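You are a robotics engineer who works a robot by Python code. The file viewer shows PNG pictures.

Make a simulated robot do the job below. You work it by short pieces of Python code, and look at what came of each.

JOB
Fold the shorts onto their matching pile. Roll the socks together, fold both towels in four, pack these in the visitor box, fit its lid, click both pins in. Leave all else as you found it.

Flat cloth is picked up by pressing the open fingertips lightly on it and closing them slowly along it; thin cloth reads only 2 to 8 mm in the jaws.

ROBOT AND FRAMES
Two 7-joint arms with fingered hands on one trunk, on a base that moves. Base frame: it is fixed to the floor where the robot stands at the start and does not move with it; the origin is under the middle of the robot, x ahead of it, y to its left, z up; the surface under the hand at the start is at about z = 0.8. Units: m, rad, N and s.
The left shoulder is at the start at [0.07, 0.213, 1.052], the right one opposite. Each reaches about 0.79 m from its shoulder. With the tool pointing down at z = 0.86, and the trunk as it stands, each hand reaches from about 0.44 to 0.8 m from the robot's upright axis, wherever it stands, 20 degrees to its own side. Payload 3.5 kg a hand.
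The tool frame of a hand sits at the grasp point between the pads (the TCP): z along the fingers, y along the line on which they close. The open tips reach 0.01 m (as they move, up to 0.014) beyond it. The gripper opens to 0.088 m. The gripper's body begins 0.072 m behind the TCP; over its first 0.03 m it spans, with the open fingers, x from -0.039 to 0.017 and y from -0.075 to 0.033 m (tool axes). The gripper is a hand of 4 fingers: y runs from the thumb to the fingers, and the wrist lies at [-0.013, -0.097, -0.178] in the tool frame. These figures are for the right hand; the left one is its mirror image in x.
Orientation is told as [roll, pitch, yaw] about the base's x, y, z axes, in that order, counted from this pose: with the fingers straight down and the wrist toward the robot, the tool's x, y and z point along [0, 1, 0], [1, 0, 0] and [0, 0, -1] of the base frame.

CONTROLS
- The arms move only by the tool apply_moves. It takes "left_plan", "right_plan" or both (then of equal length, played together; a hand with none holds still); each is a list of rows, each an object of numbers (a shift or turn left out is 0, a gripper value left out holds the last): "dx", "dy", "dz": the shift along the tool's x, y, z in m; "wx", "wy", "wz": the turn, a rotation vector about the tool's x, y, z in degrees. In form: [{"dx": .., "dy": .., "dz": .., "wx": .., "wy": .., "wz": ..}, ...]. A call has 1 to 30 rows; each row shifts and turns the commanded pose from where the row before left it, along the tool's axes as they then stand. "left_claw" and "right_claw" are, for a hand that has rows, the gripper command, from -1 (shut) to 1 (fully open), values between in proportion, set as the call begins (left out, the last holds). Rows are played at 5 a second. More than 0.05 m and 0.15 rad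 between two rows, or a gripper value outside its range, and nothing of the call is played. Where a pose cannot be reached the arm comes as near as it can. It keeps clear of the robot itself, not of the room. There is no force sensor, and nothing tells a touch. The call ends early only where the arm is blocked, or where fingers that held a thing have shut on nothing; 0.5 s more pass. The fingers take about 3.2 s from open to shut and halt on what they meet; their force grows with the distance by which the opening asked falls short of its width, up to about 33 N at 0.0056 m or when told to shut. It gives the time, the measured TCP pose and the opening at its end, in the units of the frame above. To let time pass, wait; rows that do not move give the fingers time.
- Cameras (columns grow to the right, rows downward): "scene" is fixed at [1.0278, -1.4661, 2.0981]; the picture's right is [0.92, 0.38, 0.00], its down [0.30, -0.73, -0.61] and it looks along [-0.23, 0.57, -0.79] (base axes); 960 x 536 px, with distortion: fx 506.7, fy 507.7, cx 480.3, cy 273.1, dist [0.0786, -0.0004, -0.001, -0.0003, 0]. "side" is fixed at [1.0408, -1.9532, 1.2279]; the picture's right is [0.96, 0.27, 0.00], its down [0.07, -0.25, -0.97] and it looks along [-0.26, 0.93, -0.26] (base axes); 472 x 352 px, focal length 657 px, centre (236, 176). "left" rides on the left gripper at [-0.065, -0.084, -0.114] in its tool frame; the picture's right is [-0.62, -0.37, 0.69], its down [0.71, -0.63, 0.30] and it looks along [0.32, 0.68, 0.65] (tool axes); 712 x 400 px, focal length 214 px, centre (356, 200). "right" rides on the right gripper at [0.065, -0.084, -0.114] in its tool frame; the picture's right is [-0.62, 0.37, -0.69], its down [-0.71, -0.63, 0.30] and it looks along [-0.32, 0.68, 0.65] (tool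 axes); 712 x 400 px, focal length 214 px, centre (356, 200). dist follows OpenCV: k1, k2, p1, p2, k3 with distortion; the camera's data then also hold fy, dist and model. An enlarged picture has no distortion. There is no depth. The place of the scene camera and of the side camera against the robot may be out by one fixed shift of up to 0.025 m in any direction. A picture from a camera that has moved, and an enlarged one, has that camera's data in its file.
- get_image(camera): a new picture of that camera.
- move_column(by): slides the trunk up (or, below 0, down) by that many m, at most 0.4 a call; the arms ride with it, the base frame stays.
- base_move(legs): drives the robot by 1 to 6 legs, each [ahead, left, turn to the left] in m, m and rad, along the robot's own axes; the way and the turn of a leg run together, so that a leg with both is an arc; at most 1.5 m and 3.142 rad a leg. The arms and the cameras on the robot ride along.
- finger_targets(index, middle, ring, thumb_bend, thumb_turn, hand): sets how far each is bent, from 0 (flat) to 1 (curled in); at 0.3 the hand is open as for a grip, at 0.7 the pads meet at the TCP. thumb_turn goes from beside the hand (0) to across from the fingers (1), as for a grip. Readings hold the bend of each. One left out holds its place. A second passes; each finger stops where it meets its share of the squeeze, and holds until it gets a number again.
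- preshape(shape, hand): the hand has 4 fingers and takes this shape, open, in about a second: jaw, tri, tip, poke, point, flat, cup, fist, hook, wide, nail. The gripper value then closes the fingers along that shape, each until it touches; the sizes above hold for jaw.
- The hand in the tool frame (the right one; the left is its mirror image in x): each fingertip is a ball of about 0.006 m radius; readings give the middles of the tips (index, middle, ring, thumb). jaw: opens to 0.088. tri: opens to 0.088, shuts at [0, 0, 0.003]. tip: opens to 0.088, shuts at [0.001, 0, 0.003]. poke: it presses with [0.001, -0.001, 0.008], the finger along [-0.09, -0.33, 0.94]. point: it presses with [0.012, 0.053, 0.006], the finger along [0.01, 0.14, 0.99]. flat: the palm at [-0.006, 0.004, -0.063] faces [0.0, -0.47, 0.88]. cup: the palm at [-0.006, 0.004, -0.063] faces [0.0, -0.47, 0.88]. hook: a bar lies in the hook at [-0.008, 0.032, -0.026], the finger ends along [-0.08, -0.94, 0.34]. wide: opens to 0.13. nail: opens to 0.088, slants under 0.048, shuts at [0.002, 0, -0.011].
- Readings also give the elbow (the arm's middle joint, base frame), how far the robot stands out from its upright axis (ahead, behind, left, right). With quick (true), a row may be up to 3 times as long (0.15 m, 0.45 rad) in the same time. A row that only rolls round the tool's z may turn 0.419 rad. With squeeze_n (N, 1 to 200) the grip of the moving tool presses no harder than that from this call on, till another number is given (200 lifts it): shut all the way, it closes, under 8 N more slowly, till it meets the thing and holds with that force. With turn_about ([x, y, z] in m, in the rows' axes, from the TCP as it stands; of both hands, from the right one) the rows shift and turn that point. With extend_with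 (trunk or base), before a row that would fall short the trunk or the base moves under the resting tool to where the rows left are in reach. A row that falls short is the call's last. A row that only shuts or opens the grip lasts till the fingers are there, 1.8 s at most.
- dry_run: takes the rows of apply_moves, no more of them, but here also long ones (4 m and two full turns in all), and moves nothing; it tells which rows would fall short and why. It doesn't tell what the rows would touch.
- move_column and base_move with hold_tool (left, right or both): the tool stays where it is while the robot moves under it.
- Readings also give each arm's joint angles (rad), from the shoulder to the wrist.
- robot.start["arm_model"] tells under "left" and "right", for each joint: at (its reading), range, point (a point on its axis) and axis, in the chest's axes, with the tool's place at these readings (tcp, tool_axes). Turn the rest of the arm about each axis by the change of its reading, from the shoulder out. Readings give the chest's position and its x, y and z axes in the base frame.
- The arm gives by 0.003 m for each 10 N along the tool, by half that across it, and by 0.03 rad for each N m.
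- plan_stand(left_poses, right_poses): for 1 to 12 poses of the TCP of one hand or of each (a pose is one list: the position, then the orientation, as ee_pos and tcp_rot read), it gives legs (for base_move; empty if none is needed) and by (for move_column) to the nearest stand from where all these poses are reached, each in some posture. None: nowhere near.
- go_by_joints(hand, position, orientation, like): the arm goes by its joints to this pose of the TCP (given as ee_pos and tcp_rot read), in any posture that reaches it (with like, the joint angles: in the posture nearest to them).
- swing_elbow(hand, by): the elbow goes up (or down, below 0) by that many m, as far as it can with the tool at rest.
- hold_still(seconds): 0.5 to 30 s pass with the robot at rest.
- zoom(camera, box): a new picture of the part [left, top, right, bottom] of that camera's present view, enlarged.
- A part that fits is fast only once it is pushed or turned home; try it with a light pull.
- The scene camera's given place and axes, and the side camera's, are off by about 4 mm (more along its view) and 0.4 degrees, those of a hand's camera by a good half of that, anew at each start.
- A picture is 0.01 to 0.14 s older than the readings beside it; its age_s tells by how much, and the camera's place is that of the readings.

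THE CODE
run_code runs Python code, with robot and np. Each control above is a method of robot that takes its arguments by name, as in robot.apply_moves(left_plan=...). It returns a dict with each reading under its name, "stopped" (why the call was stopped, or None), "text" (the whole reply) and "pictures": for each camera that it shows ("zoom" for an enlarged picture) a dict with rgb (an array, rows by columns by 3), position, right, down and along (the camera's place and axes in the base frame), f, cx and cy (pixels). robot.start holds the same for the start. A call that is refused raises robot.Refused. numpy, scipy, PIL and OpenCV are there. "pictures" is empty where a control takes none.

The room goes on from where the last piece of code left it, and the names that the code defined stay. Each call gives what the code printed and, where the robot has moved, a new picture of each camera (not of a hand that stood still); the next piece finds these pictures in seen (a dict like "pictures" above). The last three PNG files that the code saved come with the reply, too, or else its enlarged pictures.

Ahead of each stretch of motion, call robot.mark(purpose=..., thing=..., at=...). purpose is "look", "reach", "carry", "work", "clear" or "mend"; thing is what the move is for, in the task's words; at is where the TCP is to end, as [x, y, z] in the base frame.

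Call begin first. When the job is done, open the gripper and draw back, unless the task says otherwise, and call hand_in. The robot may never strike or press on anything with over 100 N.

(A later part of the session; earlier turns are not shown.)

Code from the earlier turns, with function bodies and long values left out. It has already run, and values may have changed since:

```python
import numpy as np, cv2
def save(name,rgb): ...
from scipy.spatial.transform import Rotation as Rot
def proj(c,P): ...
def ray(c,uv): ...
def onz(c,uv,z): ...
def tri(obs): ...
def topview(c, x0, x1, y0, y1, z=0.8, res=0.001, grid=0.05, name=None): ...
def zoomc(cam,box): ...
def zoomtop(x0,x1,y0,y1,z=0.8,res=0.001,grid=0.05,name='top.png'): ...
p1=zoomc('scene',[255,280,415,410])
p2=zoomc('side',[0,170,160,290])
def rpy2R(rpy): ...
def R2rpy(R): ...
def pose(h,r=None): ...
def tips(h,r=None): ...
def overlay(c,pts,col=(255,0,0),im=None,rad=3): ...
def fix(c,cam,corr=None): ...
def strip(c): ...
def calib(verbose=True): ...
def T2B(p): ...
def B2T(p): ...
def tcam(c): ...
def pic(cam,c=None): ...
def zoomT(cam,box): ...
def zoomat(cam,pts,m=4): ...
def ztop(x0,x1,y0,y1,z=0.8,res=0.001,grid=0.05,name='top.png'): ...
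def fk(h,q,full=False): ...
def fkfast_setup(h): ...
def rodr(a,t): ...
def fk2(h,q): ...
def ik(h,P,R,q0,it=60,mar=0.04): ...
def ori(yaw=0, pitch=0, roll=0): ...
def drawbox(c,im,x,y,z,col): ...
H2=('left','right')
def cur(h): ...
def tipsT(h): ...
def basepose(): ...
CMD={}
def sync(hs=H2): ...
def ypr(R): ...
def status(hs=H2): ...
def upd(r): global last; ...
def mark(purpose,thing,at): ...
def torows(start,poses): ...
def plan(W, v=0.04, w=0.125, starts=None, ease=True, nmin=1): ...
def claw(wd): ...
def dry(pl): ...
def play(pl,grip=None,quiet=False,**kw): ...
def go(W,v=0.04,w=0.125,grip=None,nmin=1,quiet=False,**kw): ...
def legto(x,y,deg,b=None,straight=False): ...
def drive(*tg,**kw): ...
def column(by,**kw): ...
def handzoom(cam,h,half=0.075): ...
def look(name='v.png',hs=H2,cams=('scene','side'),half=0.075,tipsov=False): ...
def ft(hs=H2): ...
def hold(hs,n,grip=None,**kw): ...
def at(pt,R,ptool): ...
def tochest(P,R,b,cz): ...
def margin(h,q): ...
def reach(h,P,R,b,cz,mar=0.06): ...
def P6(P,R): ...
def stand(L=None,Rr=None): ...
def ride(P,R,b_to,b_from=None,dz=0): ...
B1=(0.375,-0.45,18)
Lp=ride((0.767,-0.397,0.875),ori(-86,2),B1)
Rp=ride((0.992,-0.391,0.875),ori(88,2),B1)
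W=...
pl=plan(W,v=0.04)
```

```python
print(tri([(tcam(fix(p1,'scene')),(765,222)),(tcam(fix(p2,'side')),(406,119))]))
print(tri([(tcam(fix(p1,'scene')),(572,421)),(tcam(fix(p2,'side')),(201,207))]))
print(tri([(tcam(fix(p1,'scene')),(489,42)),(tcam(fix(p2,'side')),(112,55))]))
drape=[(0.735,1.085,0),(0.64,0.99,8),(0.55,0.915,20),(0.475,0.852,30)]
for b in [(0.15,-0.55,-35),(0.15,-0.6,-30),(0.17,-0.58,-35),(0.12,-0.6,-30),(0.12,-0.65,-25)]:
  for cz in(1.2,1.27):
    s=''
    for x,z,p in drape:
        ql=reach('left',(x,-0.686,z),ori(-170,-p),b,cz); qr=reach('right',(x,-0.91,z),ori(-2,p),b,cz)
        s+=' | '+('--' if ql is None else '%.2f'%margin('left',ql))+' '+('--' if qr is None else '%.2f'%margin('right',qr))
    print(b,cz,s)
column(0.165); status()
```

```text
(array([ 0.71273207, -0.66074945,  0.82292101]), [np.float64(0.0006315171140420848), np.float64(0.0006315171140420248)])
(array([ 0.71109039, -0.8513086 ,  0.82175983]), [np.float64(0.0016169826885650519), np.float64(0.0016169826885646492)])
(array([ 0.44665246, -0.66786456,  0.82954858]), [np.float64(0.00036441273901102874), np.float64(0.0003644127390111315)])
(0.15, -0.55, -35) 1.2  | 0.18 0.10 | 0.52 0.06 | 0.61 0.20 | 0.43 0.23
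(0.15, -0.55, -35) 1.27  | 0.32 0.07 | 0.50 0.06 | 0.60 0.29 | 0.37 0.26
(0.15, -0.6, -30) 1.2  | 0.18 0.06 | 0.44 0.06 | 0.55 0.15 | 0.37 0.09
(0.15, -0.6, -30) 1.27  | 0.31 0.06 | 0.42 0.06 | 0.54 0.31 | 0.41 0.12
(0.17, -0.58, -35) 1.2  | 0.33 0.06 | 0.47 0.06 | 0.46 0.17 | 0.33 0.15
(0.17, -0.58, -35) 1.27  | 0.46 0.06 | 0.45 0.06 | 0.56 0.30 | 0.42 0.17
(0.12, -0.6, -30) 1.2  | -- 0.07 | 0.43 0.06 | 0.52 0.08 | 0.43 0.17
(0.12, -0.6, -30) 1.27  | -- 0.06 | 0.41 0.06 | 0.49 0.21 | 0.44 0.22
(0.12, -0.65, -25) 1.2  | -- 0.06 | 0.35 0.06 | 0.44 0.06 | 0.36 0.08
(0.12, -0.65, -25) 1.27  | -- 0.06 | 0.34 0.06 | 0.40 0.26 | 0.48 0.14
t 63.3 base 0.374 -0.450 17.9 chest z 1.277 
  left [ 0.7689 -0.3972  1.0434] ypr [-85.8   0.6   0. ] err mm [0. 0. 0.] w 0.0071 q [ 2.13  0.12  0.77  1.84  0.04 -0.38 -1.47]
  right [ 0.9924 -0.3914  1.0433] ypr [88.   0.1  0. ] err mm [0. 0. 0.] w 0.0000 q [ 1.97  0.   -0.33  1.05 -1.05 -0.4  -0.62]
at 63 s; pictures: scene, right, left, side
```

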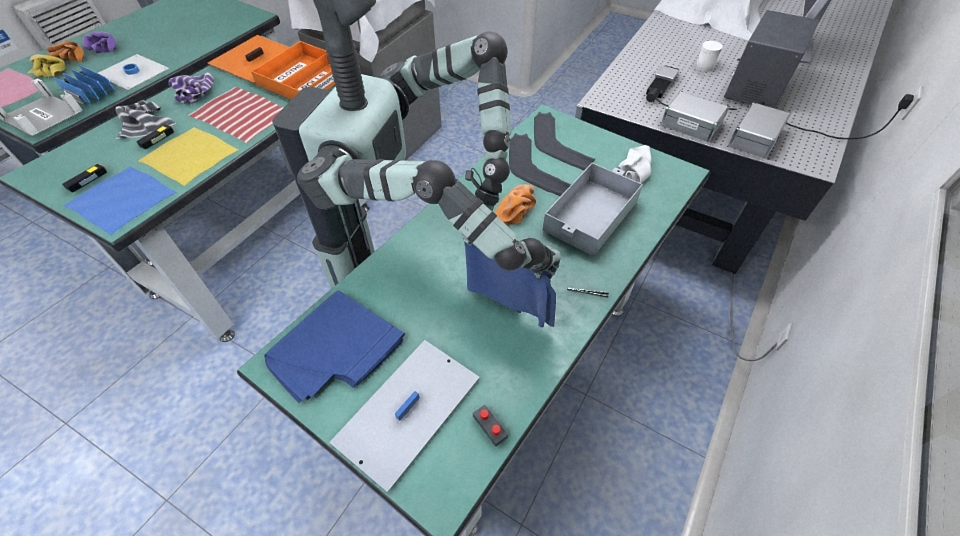

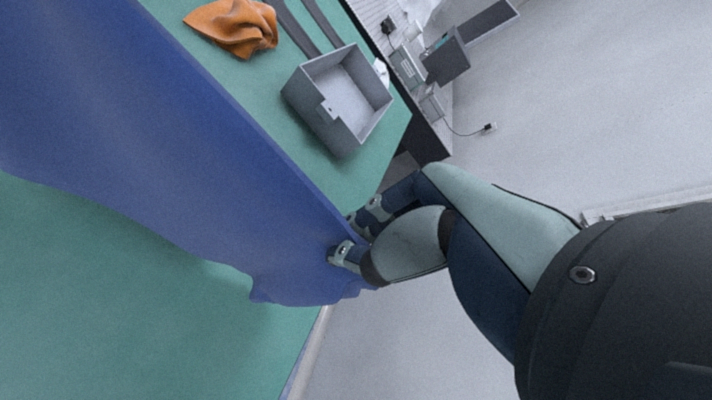

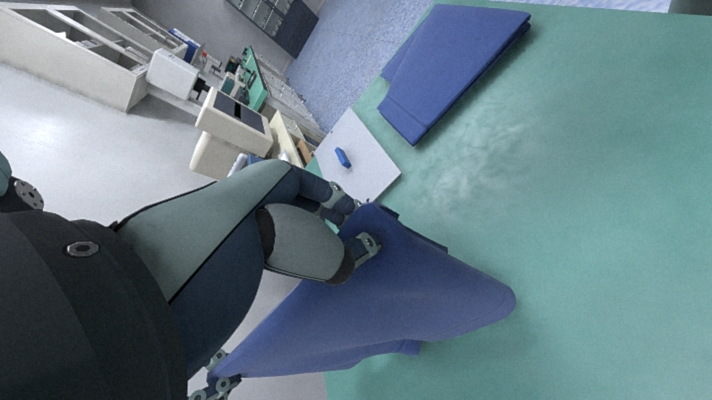

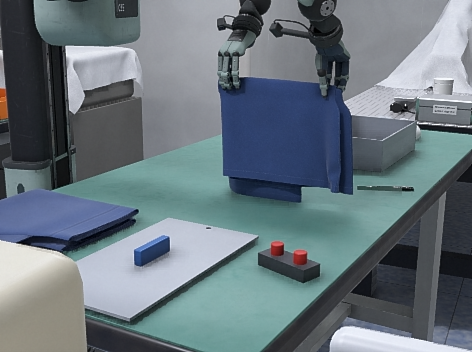

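```python
def pairway(mids,angs,d,oL,oR):
    # mids: midpoints; angs: direction (deg) from right hand to left hand; oL,oR: orientations
    W={'left':[],'right':[]}
    for m,a,l,r in zip(mids,angs,oL,oR):
        e=np.array([np.cos(np.radians(a)),np.sin(np.radians(a)),0])
        W['left'].append((np.array(m)+e*d/2,l)); W['right'].append((np.array(m)-e*d/2,r))
    return W
D=np.linalg.norm(CMD['left'][0]-CMD['right'][0]); print(D)
W=pairway([(0.878,-0.385,1.085),(0.875,-0.365,1.118)],[177,168],D,[ori(-90),ori(-98)],[ori(84),ori(75)])
pl=plan(W,v=0.025); dry(pl)
if play(pl): drive((0.17,-0.58,-35))
```

```text
0.22351836613576073
DRY every row is in reach
left fingertips at the last pose, as now bent (base frame): [[0.646, -0.53, 1.116], [0.658, -0.532, 1.117], [0.674, -0.535, 1.119], [0.655, -0.516, 1.12]]
right fingertips at the last pose, as now bent (base frame): [[0.853, -0.615, 1.117], [0.866, -0.623, 1.116], [0.877, -0.631, 1.119], [0.85, -0.632, 1.118]]
t 67.0 base 0.374 -0.450 17.9 chest z 1.277 
  left [ 0.7653 -0.3407  1.1198] ypr [-98.3  -0.    0. ] err mm [-0.4  1.1  1.8] w 0.0064 q [ 2.31  0.23  0.72  1.8   0.01 -0.76 -1.62]
  right [ 0.9834 -0.3874  1.1189] ypr [75.2  0.3 -0.1] err mm [-0.9  0.8  0.9] w 0.0000 q [ 2.23 -0.09 -0.35  1.31 -0.97 -0.33 -0.46]
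t 70.0 base 0.170 -0.579 -34.5 chest z 1.277 
  left [ 0.4975 -0.8236  1.1191] ypr [-150.8   -0.     0. ] err mm [0. 0. 0.] w 0.0050 q [ 2.31  0.23  0.73  1.79  0.01 -0.76 -1.62]
  right [ 0.5935 -1.0238  1.1184] ypr [22.8  0.2 -0. ] err mm [0. 0. 0.] w 0.0000 q [ 2.23 -0.09 -0.35  1.31 -0.98 -0.34 -0.46]
at 70 s; pictures: scene, right, left, side
```

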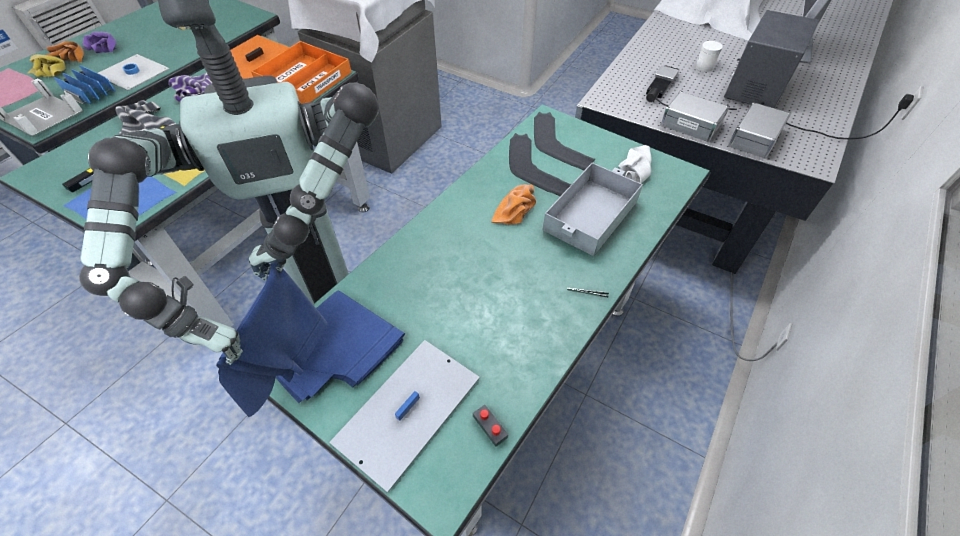

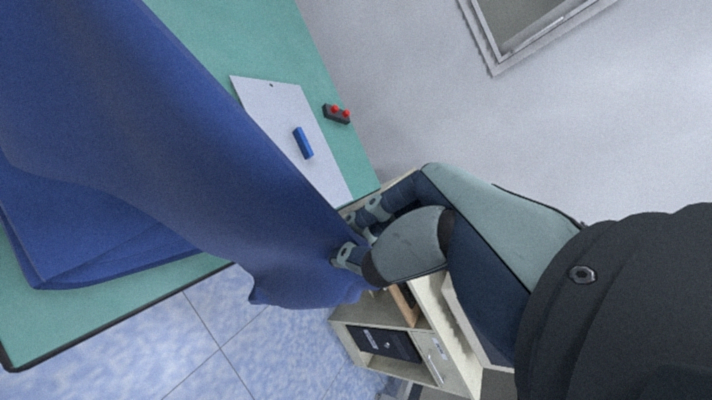

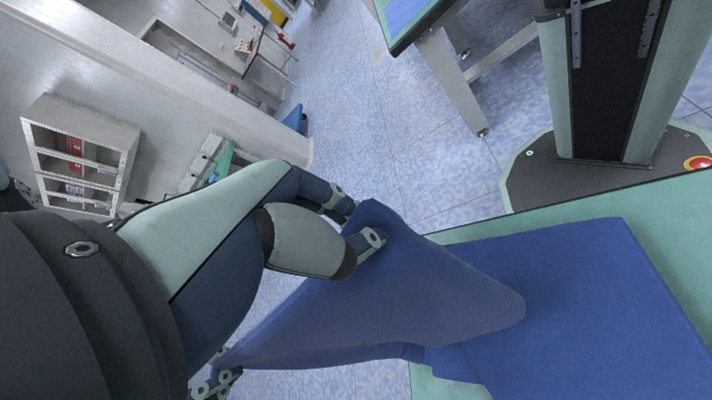

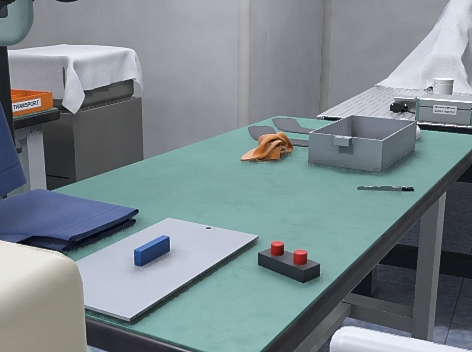

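```python
W=pairway([(0.64,-0.86,1.115),(0.735,-0.798,1.098)],[103,90],D,[ori(-161),ori(-171)],[ori(11),ori(-1)])
pl=plan(W,v=0.025); dry(pl)
play(pl)
W2=pairway([(0.70,-0.798,1.05),(0.64,-0.798,0.995),(0.55,-0.798,0.915),(0.485,-0.798,0.86)],[90]*4,D,[ori(-172,-2),ori(-174,-8),ori(-175,-20),ori(-175,-28)],[ori(-1,2),ori(-1,8),ori(-1,20),ori(-1,28)])
pl2=plan(W2,v=0.025); dry(pl2)
c=zoomc('side',[0,40,230,260]); save('z1.png',cv2.resize(c['rgb'],None,fx=2,fy=2))
c=zoomc('scene',[230,220,460,420]); save('z2.png',c['rgb'])
```

```text
DRY every row is in reach
left fingertips at the last pose, as now bent (base frame): [[0.529, -0.84, 1.095], [0.532, -0.851, 1.096], [0.534, -0.87, 1.098], [0.544, -0.84, 1.099]]
right fingertips at the last pose, as now bent (base frame): [[0.487, -1.058, 1.096], [0.484, -1.074, 1.095], [0.478, -1.085, 1.098], [0.471, -1.062, 1.097]]
t 75.3 base 0.170 -0.579 -34.5 chest z 1.277 
  left [ 0.735  -0.6855  1.0976] ypr [-1.711e+02 -0.000e+00 -1.000e-01] err mm [-0.   0.8 -0.4] w 0.0048 q [ 2.1   0.34  0.25  1.1  -0.18 -1.53 -2.26]
  right [ 0.7343 -0.9079  1.0978] ypr [-0.7 -0.3  0.2] err mm [-0.7  1.9 -0.2] w 0.0000 q [ 2.13 -0.29  0.22  1.06 -0.12 -0.41 -0.16]
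DRY every row is in reach
left fingertips at the last pose, as now bent (base frame): [[0.291, -0.778, 0.852], [0.292, -0.789, 0.854], [0.291, -0.808, 0.858], [0.302, -0.777, 0.862]]
right fingertips at the last pose, as now bent (base frame): [[0.247, -0.996, 0.858], [0.243, -1.011, 0.857], [0.236, -1.024, 0.859], [0.231, -1.001, 0.852]]
at 76 s; pictures: scene, right, left, side, z1.png, z2.png
```

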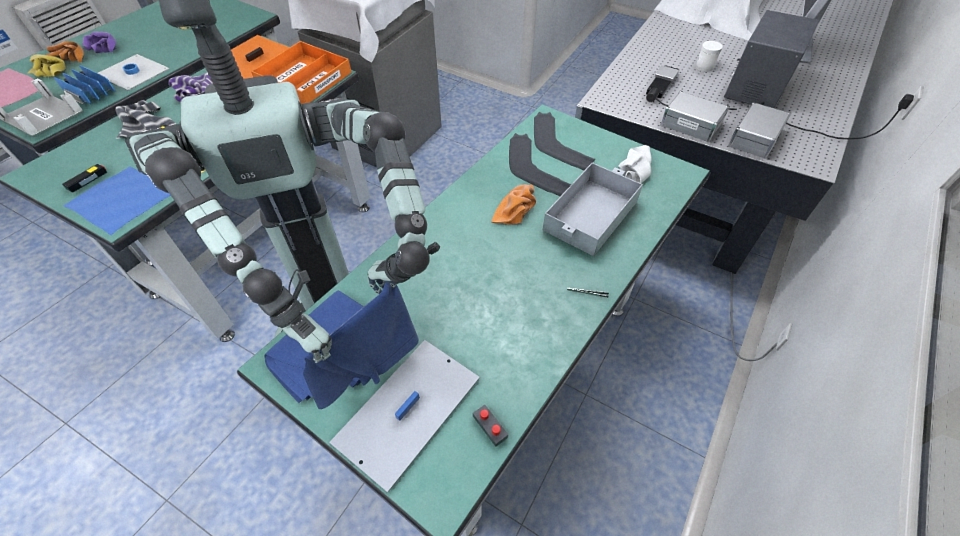

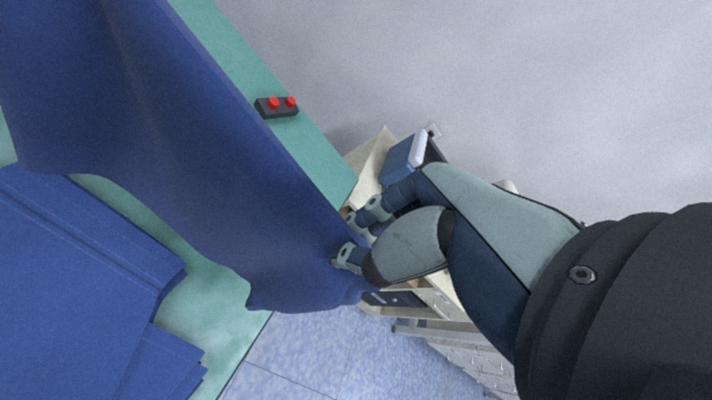

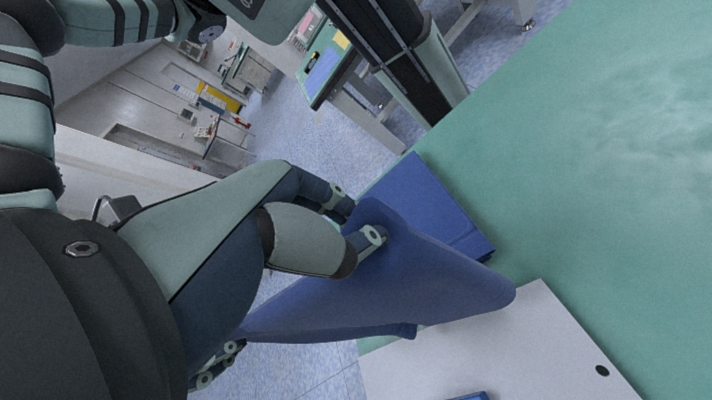

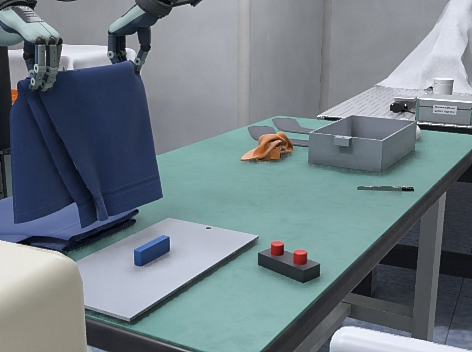

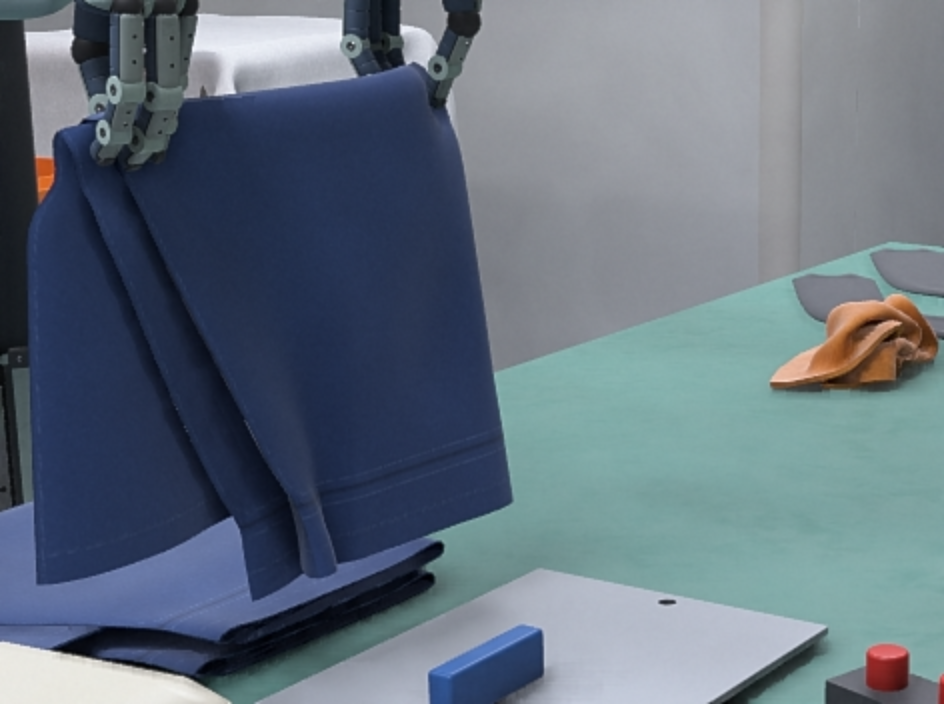

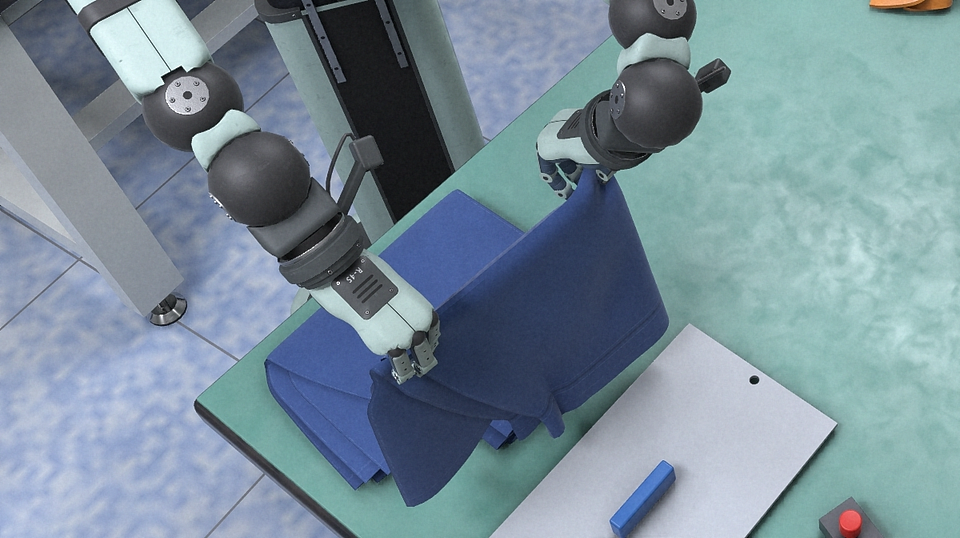

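```python
W2=pairway([(0.70,-0.798,1.055),(0.63,-0.798,0.995),(0.555,-0.798,0.93)],[90]*3,D,[ori(-172,-2),ori(-174,-8),ori(-175,-18)],[ori(-1,2),ori(-1,8),ori(-1,18)])
play(plan(W2,v=0.02))
c=zoomc('side',[0,100,200,270]); save('z1.png',cv2.resize(c['rgb'],None,fx=2,fy=2))
ztop(0.38,0.85,-1.05,-0.55,z=0.835,res=0.0006,name='t1.png');
```

```text
t 81.1 base 0.170 -0.579 -34.5 chest z 1.278 
  left [ 0.5537 -0.6869  0.9307] ypr [-175.1  -18.     0.2] err mm [-1.3 -0.7  0.7] w 0.0048 q [ 2.13 -0.01  0.2   1.97 -0.09 -0.39 -2.29]
  right [ 0.553  -0.9094  0.9297] ypr [-1.2 17.9  0.2] err mm [-2.   0.3 -0.3] w 0.0000 q [ 1.92 -0.    0.09  1.93 -0.57  0.78 -0.83]
at 81 s; pictures: scene, right, left, side, z1.png, t1.png
```

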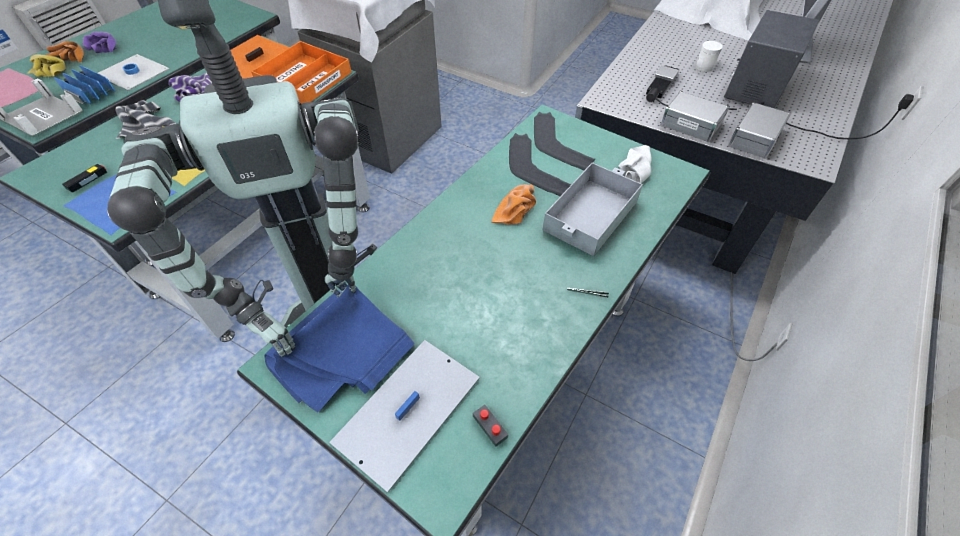

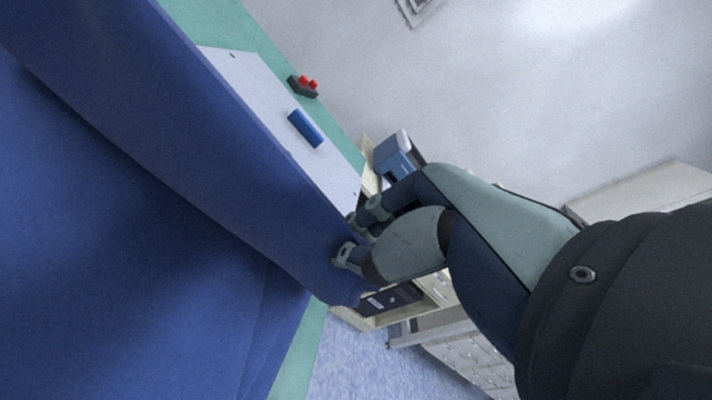

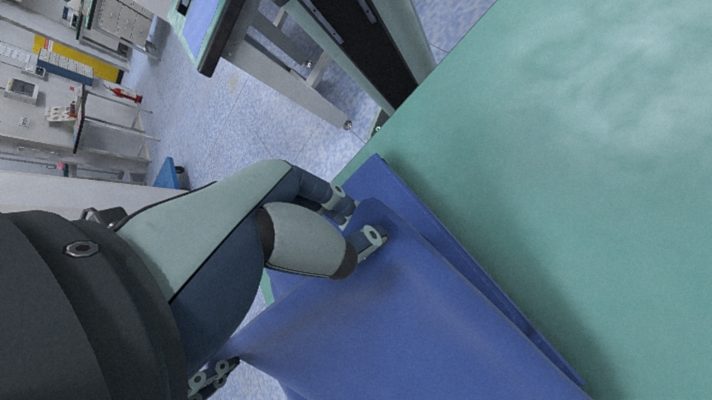

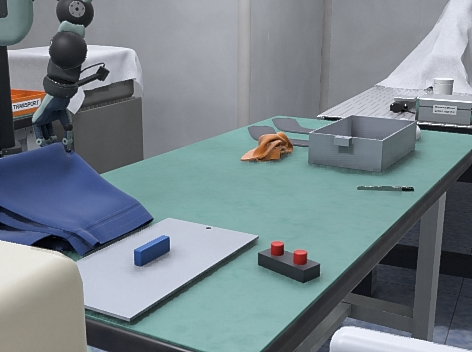

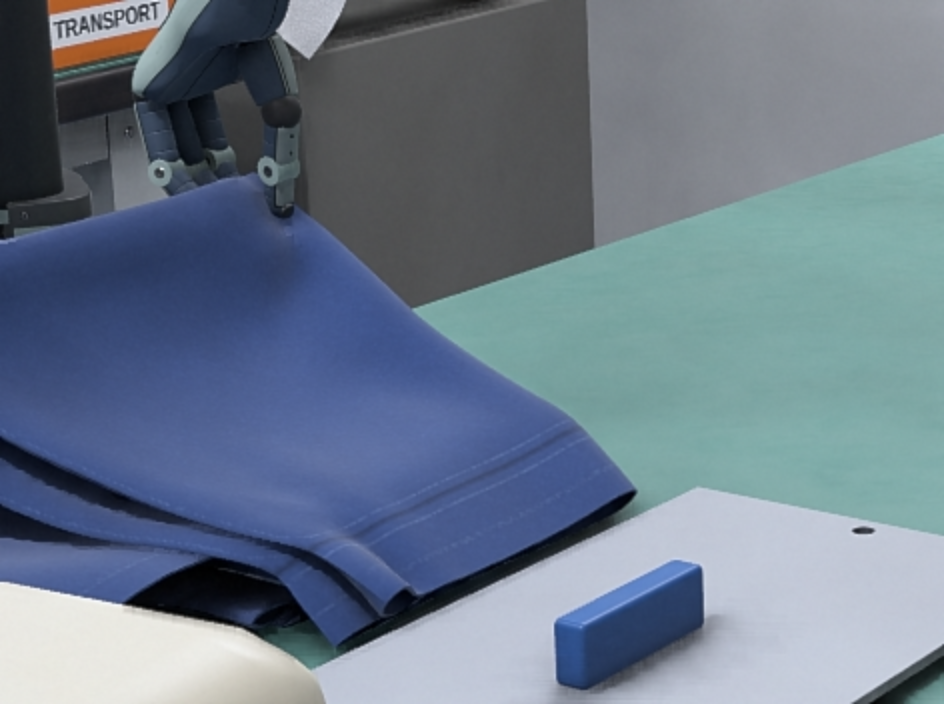

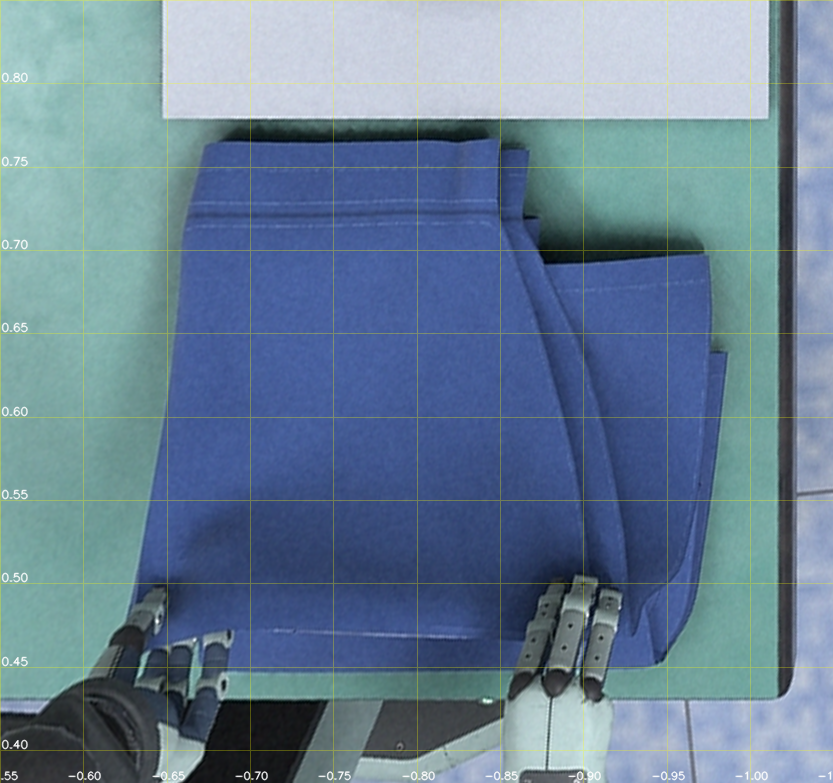

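```python
W2=pairway([(0.505,-0.798,0.882),(0.472,-0.798,0.852)],[90]*2,D,[ori(-176,-26),ori(-176,-32)],[ori(-1,26),ori(-1,32)])
pl=plan(W2,v=0.014); dry(pl); play(pl)
c=zoomc('side',[0,130,180,270]); save('z1.png',cv2.resize(c['rgb'],None,fx=2,fy=2))
ztop(0.38,0.85,-1.05,-0.55,z=0.835,res=0.0006,name='t1.png');
```

```text
DRY every row is in reach
left fingertips at the last pose, as now bent (base frame): [[0.28, -0.775, 0.843], [0.281, -0.786, 0.846], [0.279, -0.805, 0.85], [0.29, -0.774, 0.855]]
right fingertips at the last pose, as now bent (base frame): [[0.234, -0.994, 0.85], [0.231, -1.009, 0.848], [0.224, -1.021, 0.851], [0.219, -0.998, 0.843]]
t 83.8 base 0.170 -0.579 -34.5 chest z 1.276 
  left [ 0.4716 -0.6872  0.8533] ypr [-176.3  -32.     0. ] err mm [-0.4 -0.9  1.3] w 0.0045 q [ 1.86 -0.2   0.47  2.05  0.32  0.12 -2.09]
  right [ 0.471  -0.9101  0.8534] ypr [-1.  32.  -0.1] err mm [-1.  -0.3  1.4] w 0.0000 q [ 1.3   0.32  0.1   1.76 -1.45  0.73 -1.85]
at 84 s; pictures: scene, right, left, side, z1.png, t1.png
```

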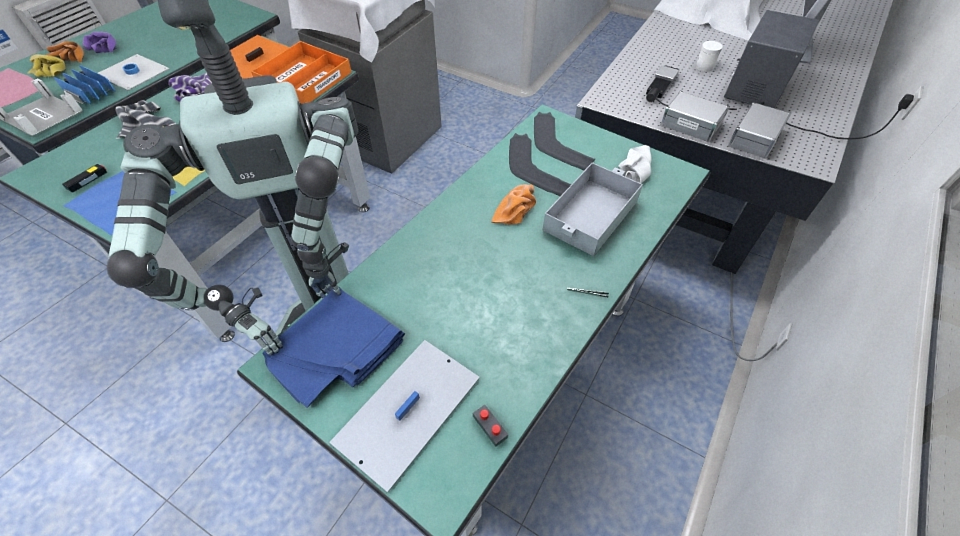

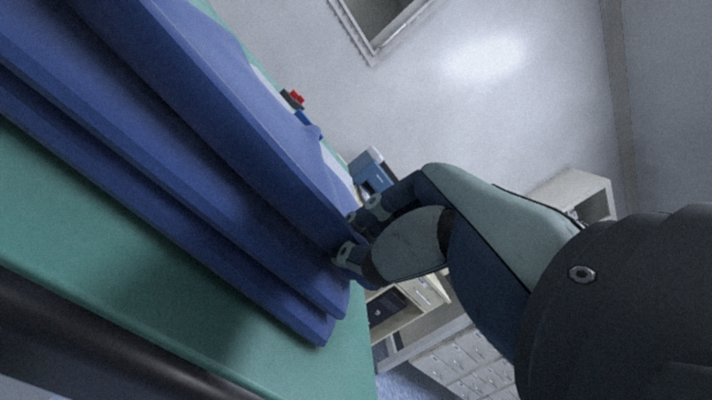

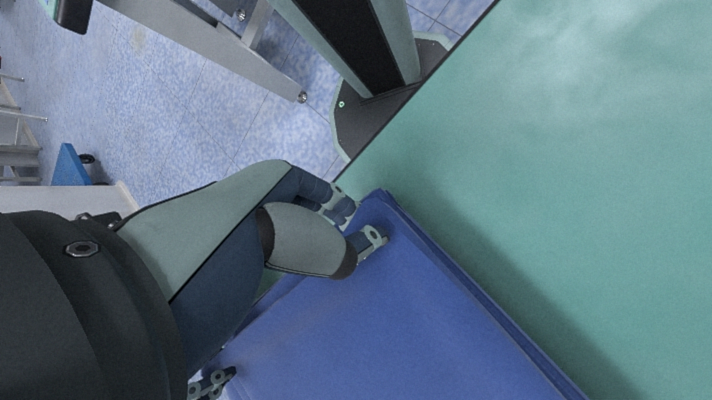

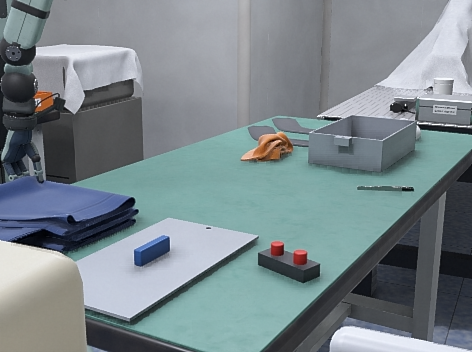

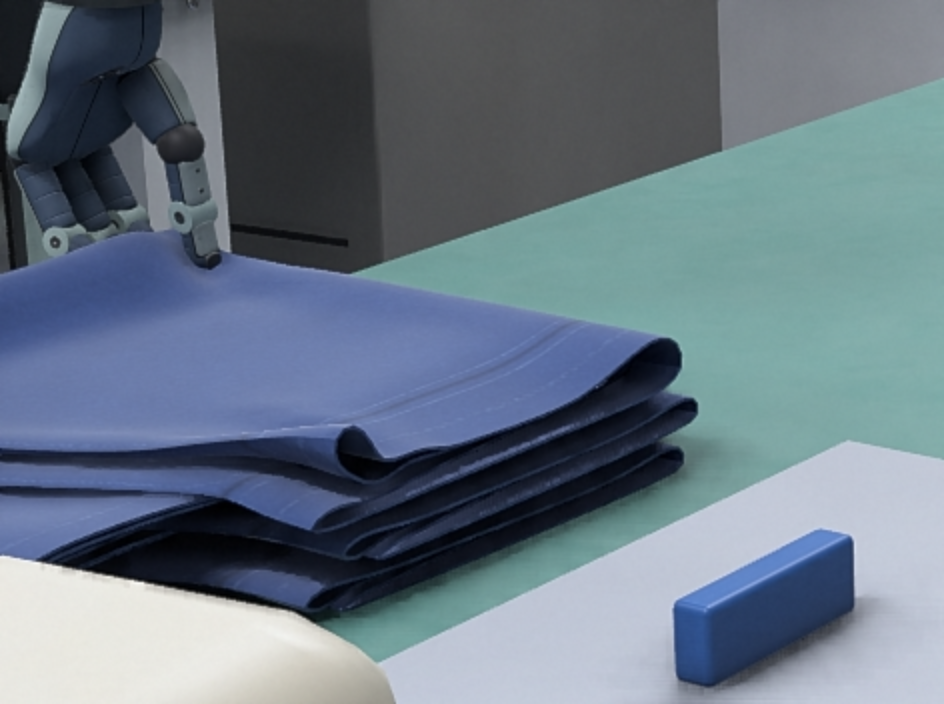

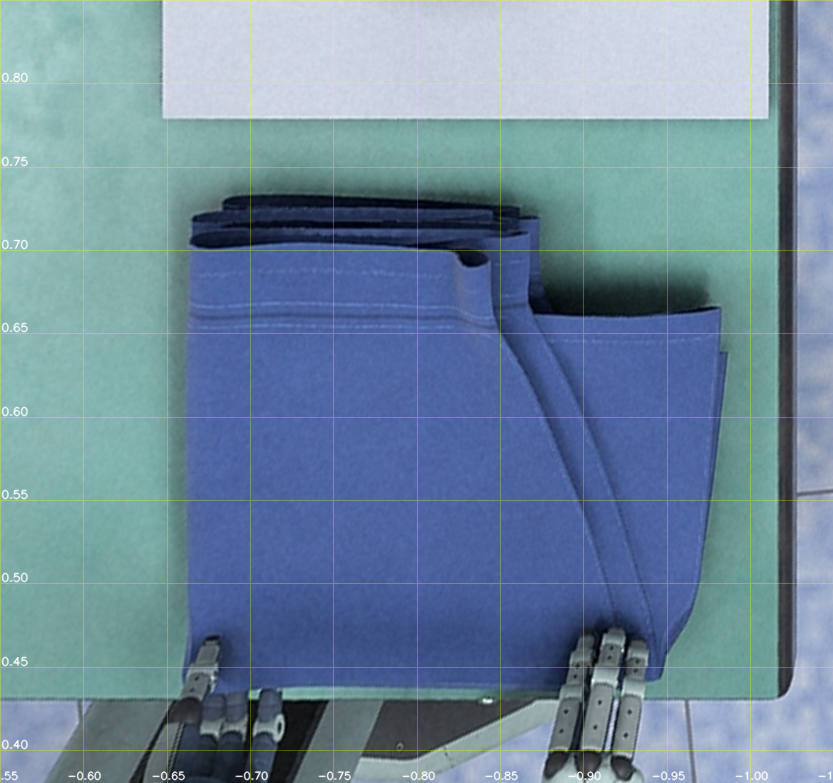

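```python
mark('clear','shorts',[0.43,-0.91,0.93])
go({'left':[((0.470,-0.686,0.860),ori(-176,-30))],'right':[((0.470,-0.91,0.860),ori(-1,28))]},v=0.002,grip={'left':0.035,'right':0.035},quiet=True)
W={'left':[((0.445,-0.686,0.868),ori(-172,-24)),((0.43,-0.68,0.90),ori(-160,-14)),((0.45,-0.66,0.96),ori(-135,-5))],
   'right':[((0.445,-0.91,0.868),ori(-3,22)),((0.43,-0.91,0.90),ori(-10,12)),((0.44,-0.92,0.96),ori(-20,4))]}
pl=plan(W,v=[0.012,0.02,0.035]); dry(pl); play(pl)
c=zoomc('side',[0,130,180,270]); save('z1.png',cv2.resize(c['rgb'],None,fx=2,fy=2))
ztop(0.38,0.85,-1.05,-0.55,z=0.835,res=0.0006,name='t1.png');
```

```text
DRY every row is in reach
left fingertips at the last pose, as now bent (base frame): [[0.25, -0.757, 0.956], [0.256, -0.77, 0.955], [0.263, -0.782, 0.959], [0.289, -0.74, 0.96]]
right fingertips at the last pose, as now bent (base frame): [[0.219, -1.011, 0.958], [0.211, -1.023, 0.959], [0.203, -1.034, 0.962], [0.177, -0.988, 0.956]]
t 88.4 base 0.170 -0.579 -34.5 chest z 1.277 
  left [ 0.4486 -0.6595  0.9604] ypr [-1.351e+02 -4.800e+00  1.000e-01] err mm [-1.4  0.5  0.4] w 0.0349 q [ 2.11  0.44  0.4   2.41  0.04  0.08 -1.86]
  right [ 0.4388 -0.9207  0.9609] ypr [-19.8   4.1   0.2] err mm [-1.2 -0.7  0.9] w 0.0360 q [ 2.09  0.34  0.42  2.35  0.3   0.87 -0.35]
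at 88 s; pictures: scene, right, left, side, z1.png, t1.png
```

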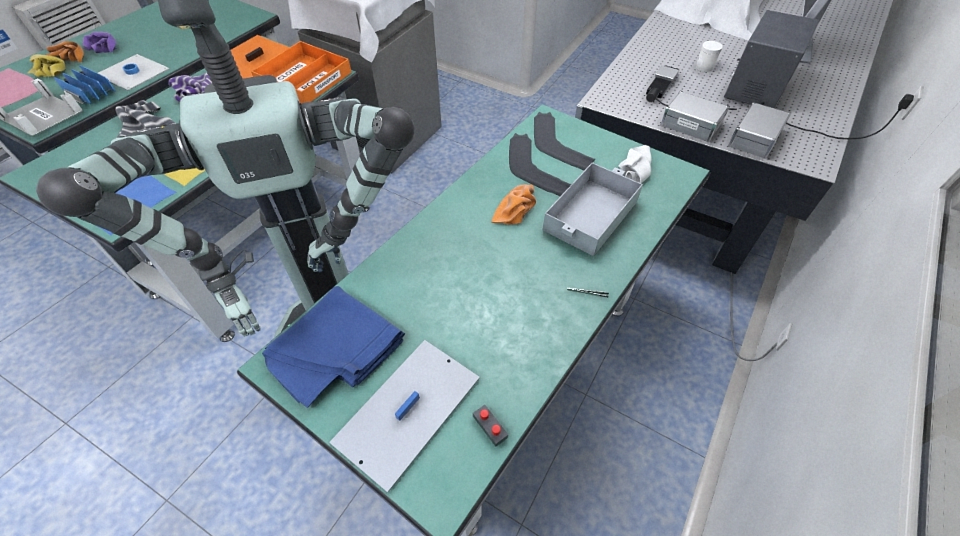

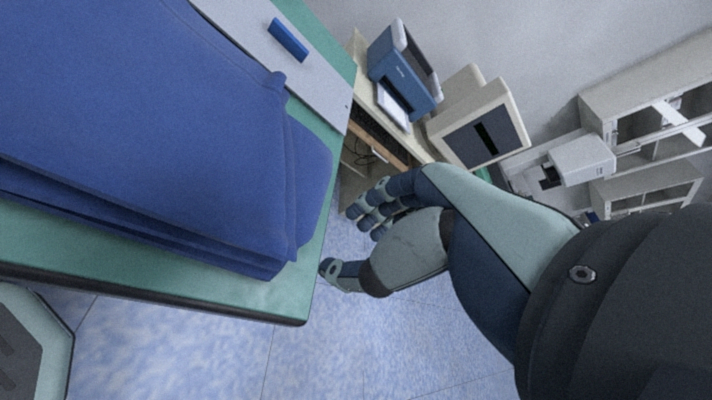

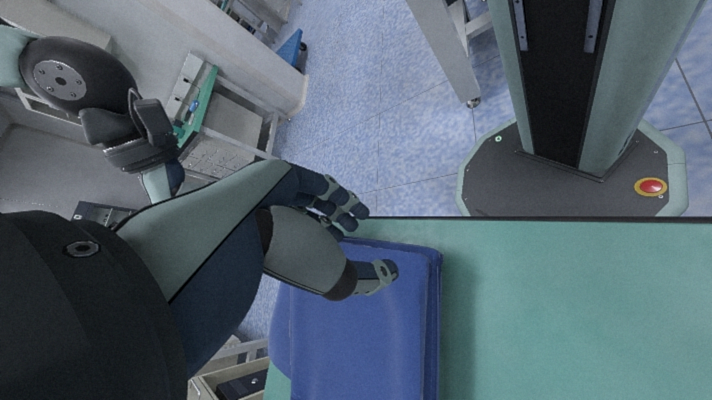

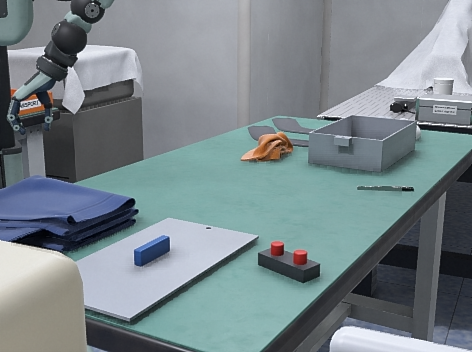

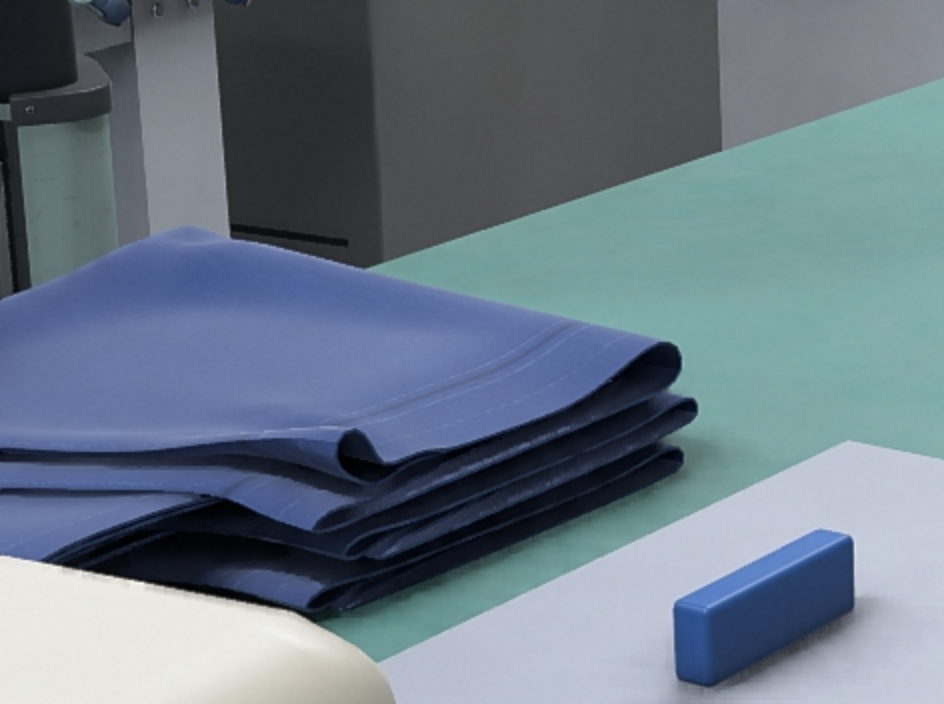

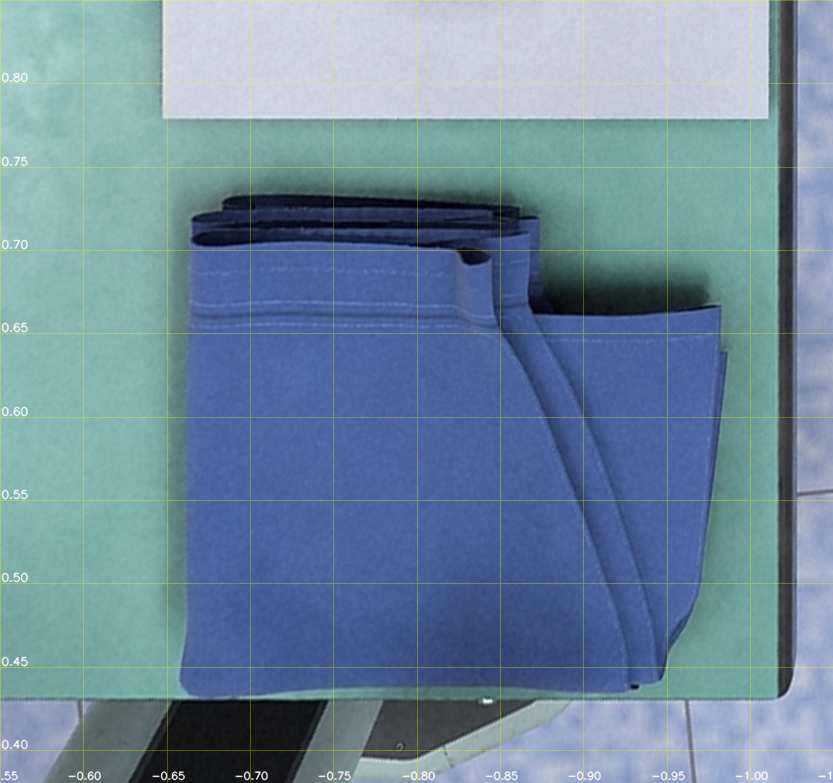

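```python
mark('reach','socks',[0.742,0.168,0.812])
drive((0.07,0.25,0))
ztop(0.38,1.05,0.0,0.62,z=0.803,res=0.0007,name='t1.png');
```

```text
t 93.4 base 0.068 0.237 0.2 chest z 1.277 
  left [0.338  0.3332 0.9603] ypr [-1.005e+02 -4.800e+00  1.000e-01] err mm [0. 0. 0.] w 0.0349 q [ 2.11  0.44  0.4   2.41  0.04  0.08 -1.86]
  right [0.4787 0.113  0.9608] ypr [14.9  4.1  0.2] err mm [0. 0. 0.] w 0.0360 q [ 2.09  0.34  0.42  2.35  0.3   0.87 -0.35]
at 93 s; pictures: scene, right, left, side, t1.png
```

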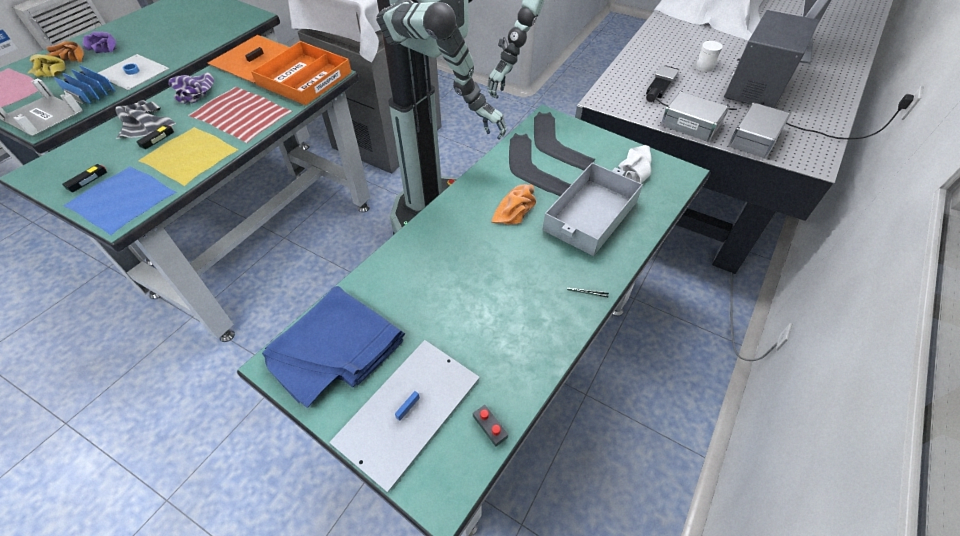

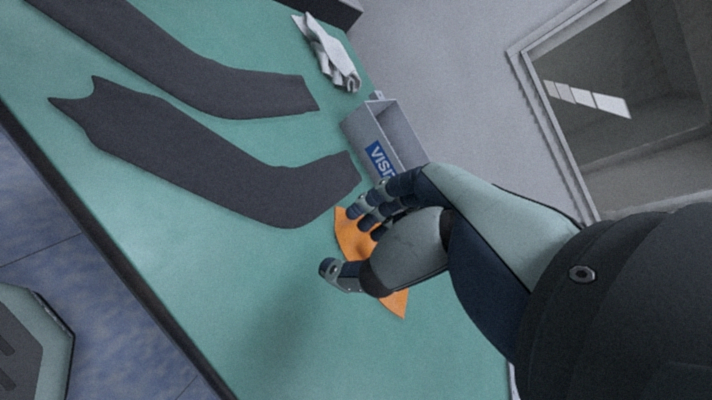

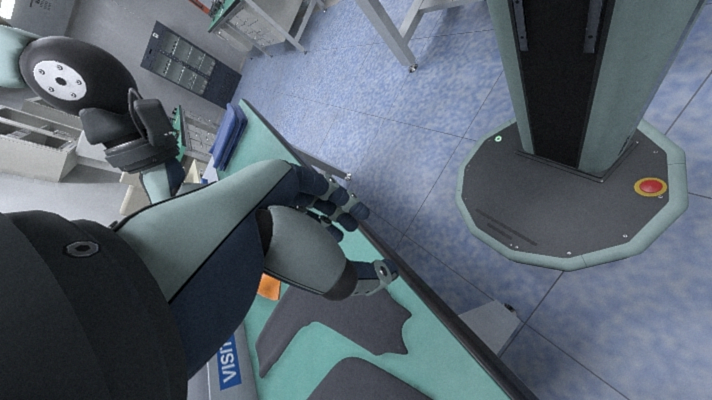

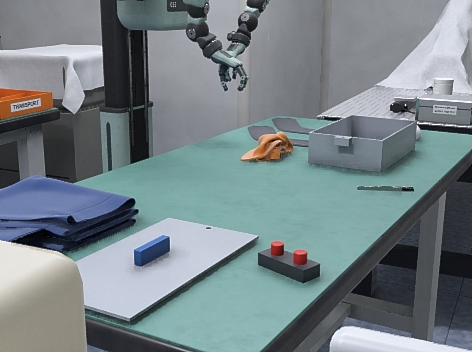

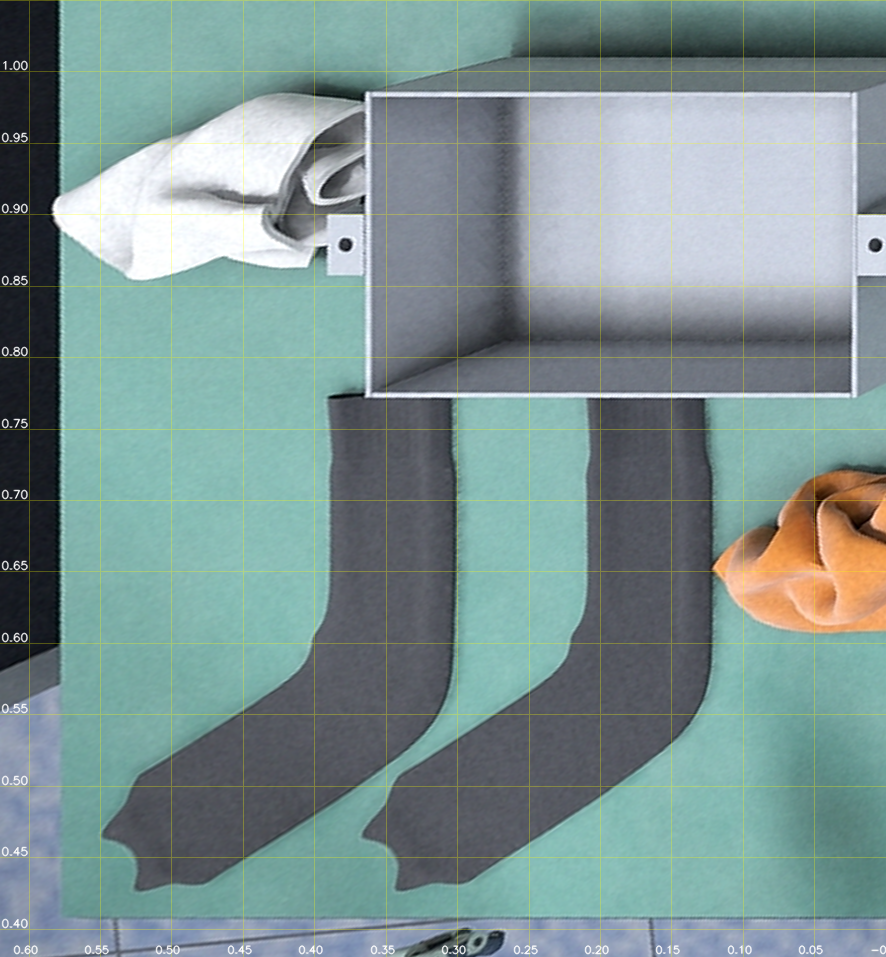

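```python
dz=0.157
W={'left':[((0.474,0.304,0.835+dz),ori(-56,1))],'right':[((0.736,0.169,0.835+dz),ori(3,1))]}
pl=plan(W,v=0.04); dry(pl)
if play(pl,grip={'left':0.045,'right':0.045}):
    column(-dz); status()
cl=pic('left');cr=pic('right')
save('t1.png',np.hstack([topview(cl,0.39,0.63,0.2,0.44,z=0.803,res=0.0004,grid=0.02),topview(cr,0.6,0.84,0.08,0.42,z=0.803,res=0.0004,grid=0.02)]))
```

```text
DRY every row is in reach
left fingertips at the last pose, as now bent (base frame): [[0.538, 0.152, 0.99], [0.551, 0.156, 0.99], [0.565, 0.161, 0.993], [0.527, 0.198, 0.99]]
right fingertips at the last pose, as now bent (base frame): [[0.78, -0.02, 0.989], [0.777, -0.035, 0.99], [0.774, -0.047, 0.993], [0.732, -0.015, 0.99]]
t 96.1 base 0.068 0.237 0.2 chest z 1.277 
  left [0.4746 0.3028 0.992 ] ypr [-55.9   1.1   0.1] err mm [ 0.6 -1.2  0. ] w 0.0449 q [ 2.14  0.43  0.52  2.22  0.07  0.3  -1.14]
  right [0.7369 0.1678 0.9912] ypr [2.9 1.1 0.1] err mm [ 0.9 -1.2 -0.8] w 0.0447 q [ 1.88 -0.02  0.53  1.14  0.47 -0.02 -0.24]
t 98.6 base 0.068 0.237 0.2 chest z 1.121 
  left [0.4742 0.3023 0.8359] ypr [-55.9   1.2   0.1] err mm [0. 0. 0.] w 0.0449 q [ 2.14  0.44  0.53  2.22  0.08  0.3  -1.14]
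  right [0.7363 0.1679 0.8355] ypr [2.9 1.2 0.1] err mm [0. 0. 0.] w 0.0447 q [ 1.87 -0.    0.56  1.13  0.49 -0.02 -0.26]
at 99 s; pictures: scene, right, left, side, t1.png
```

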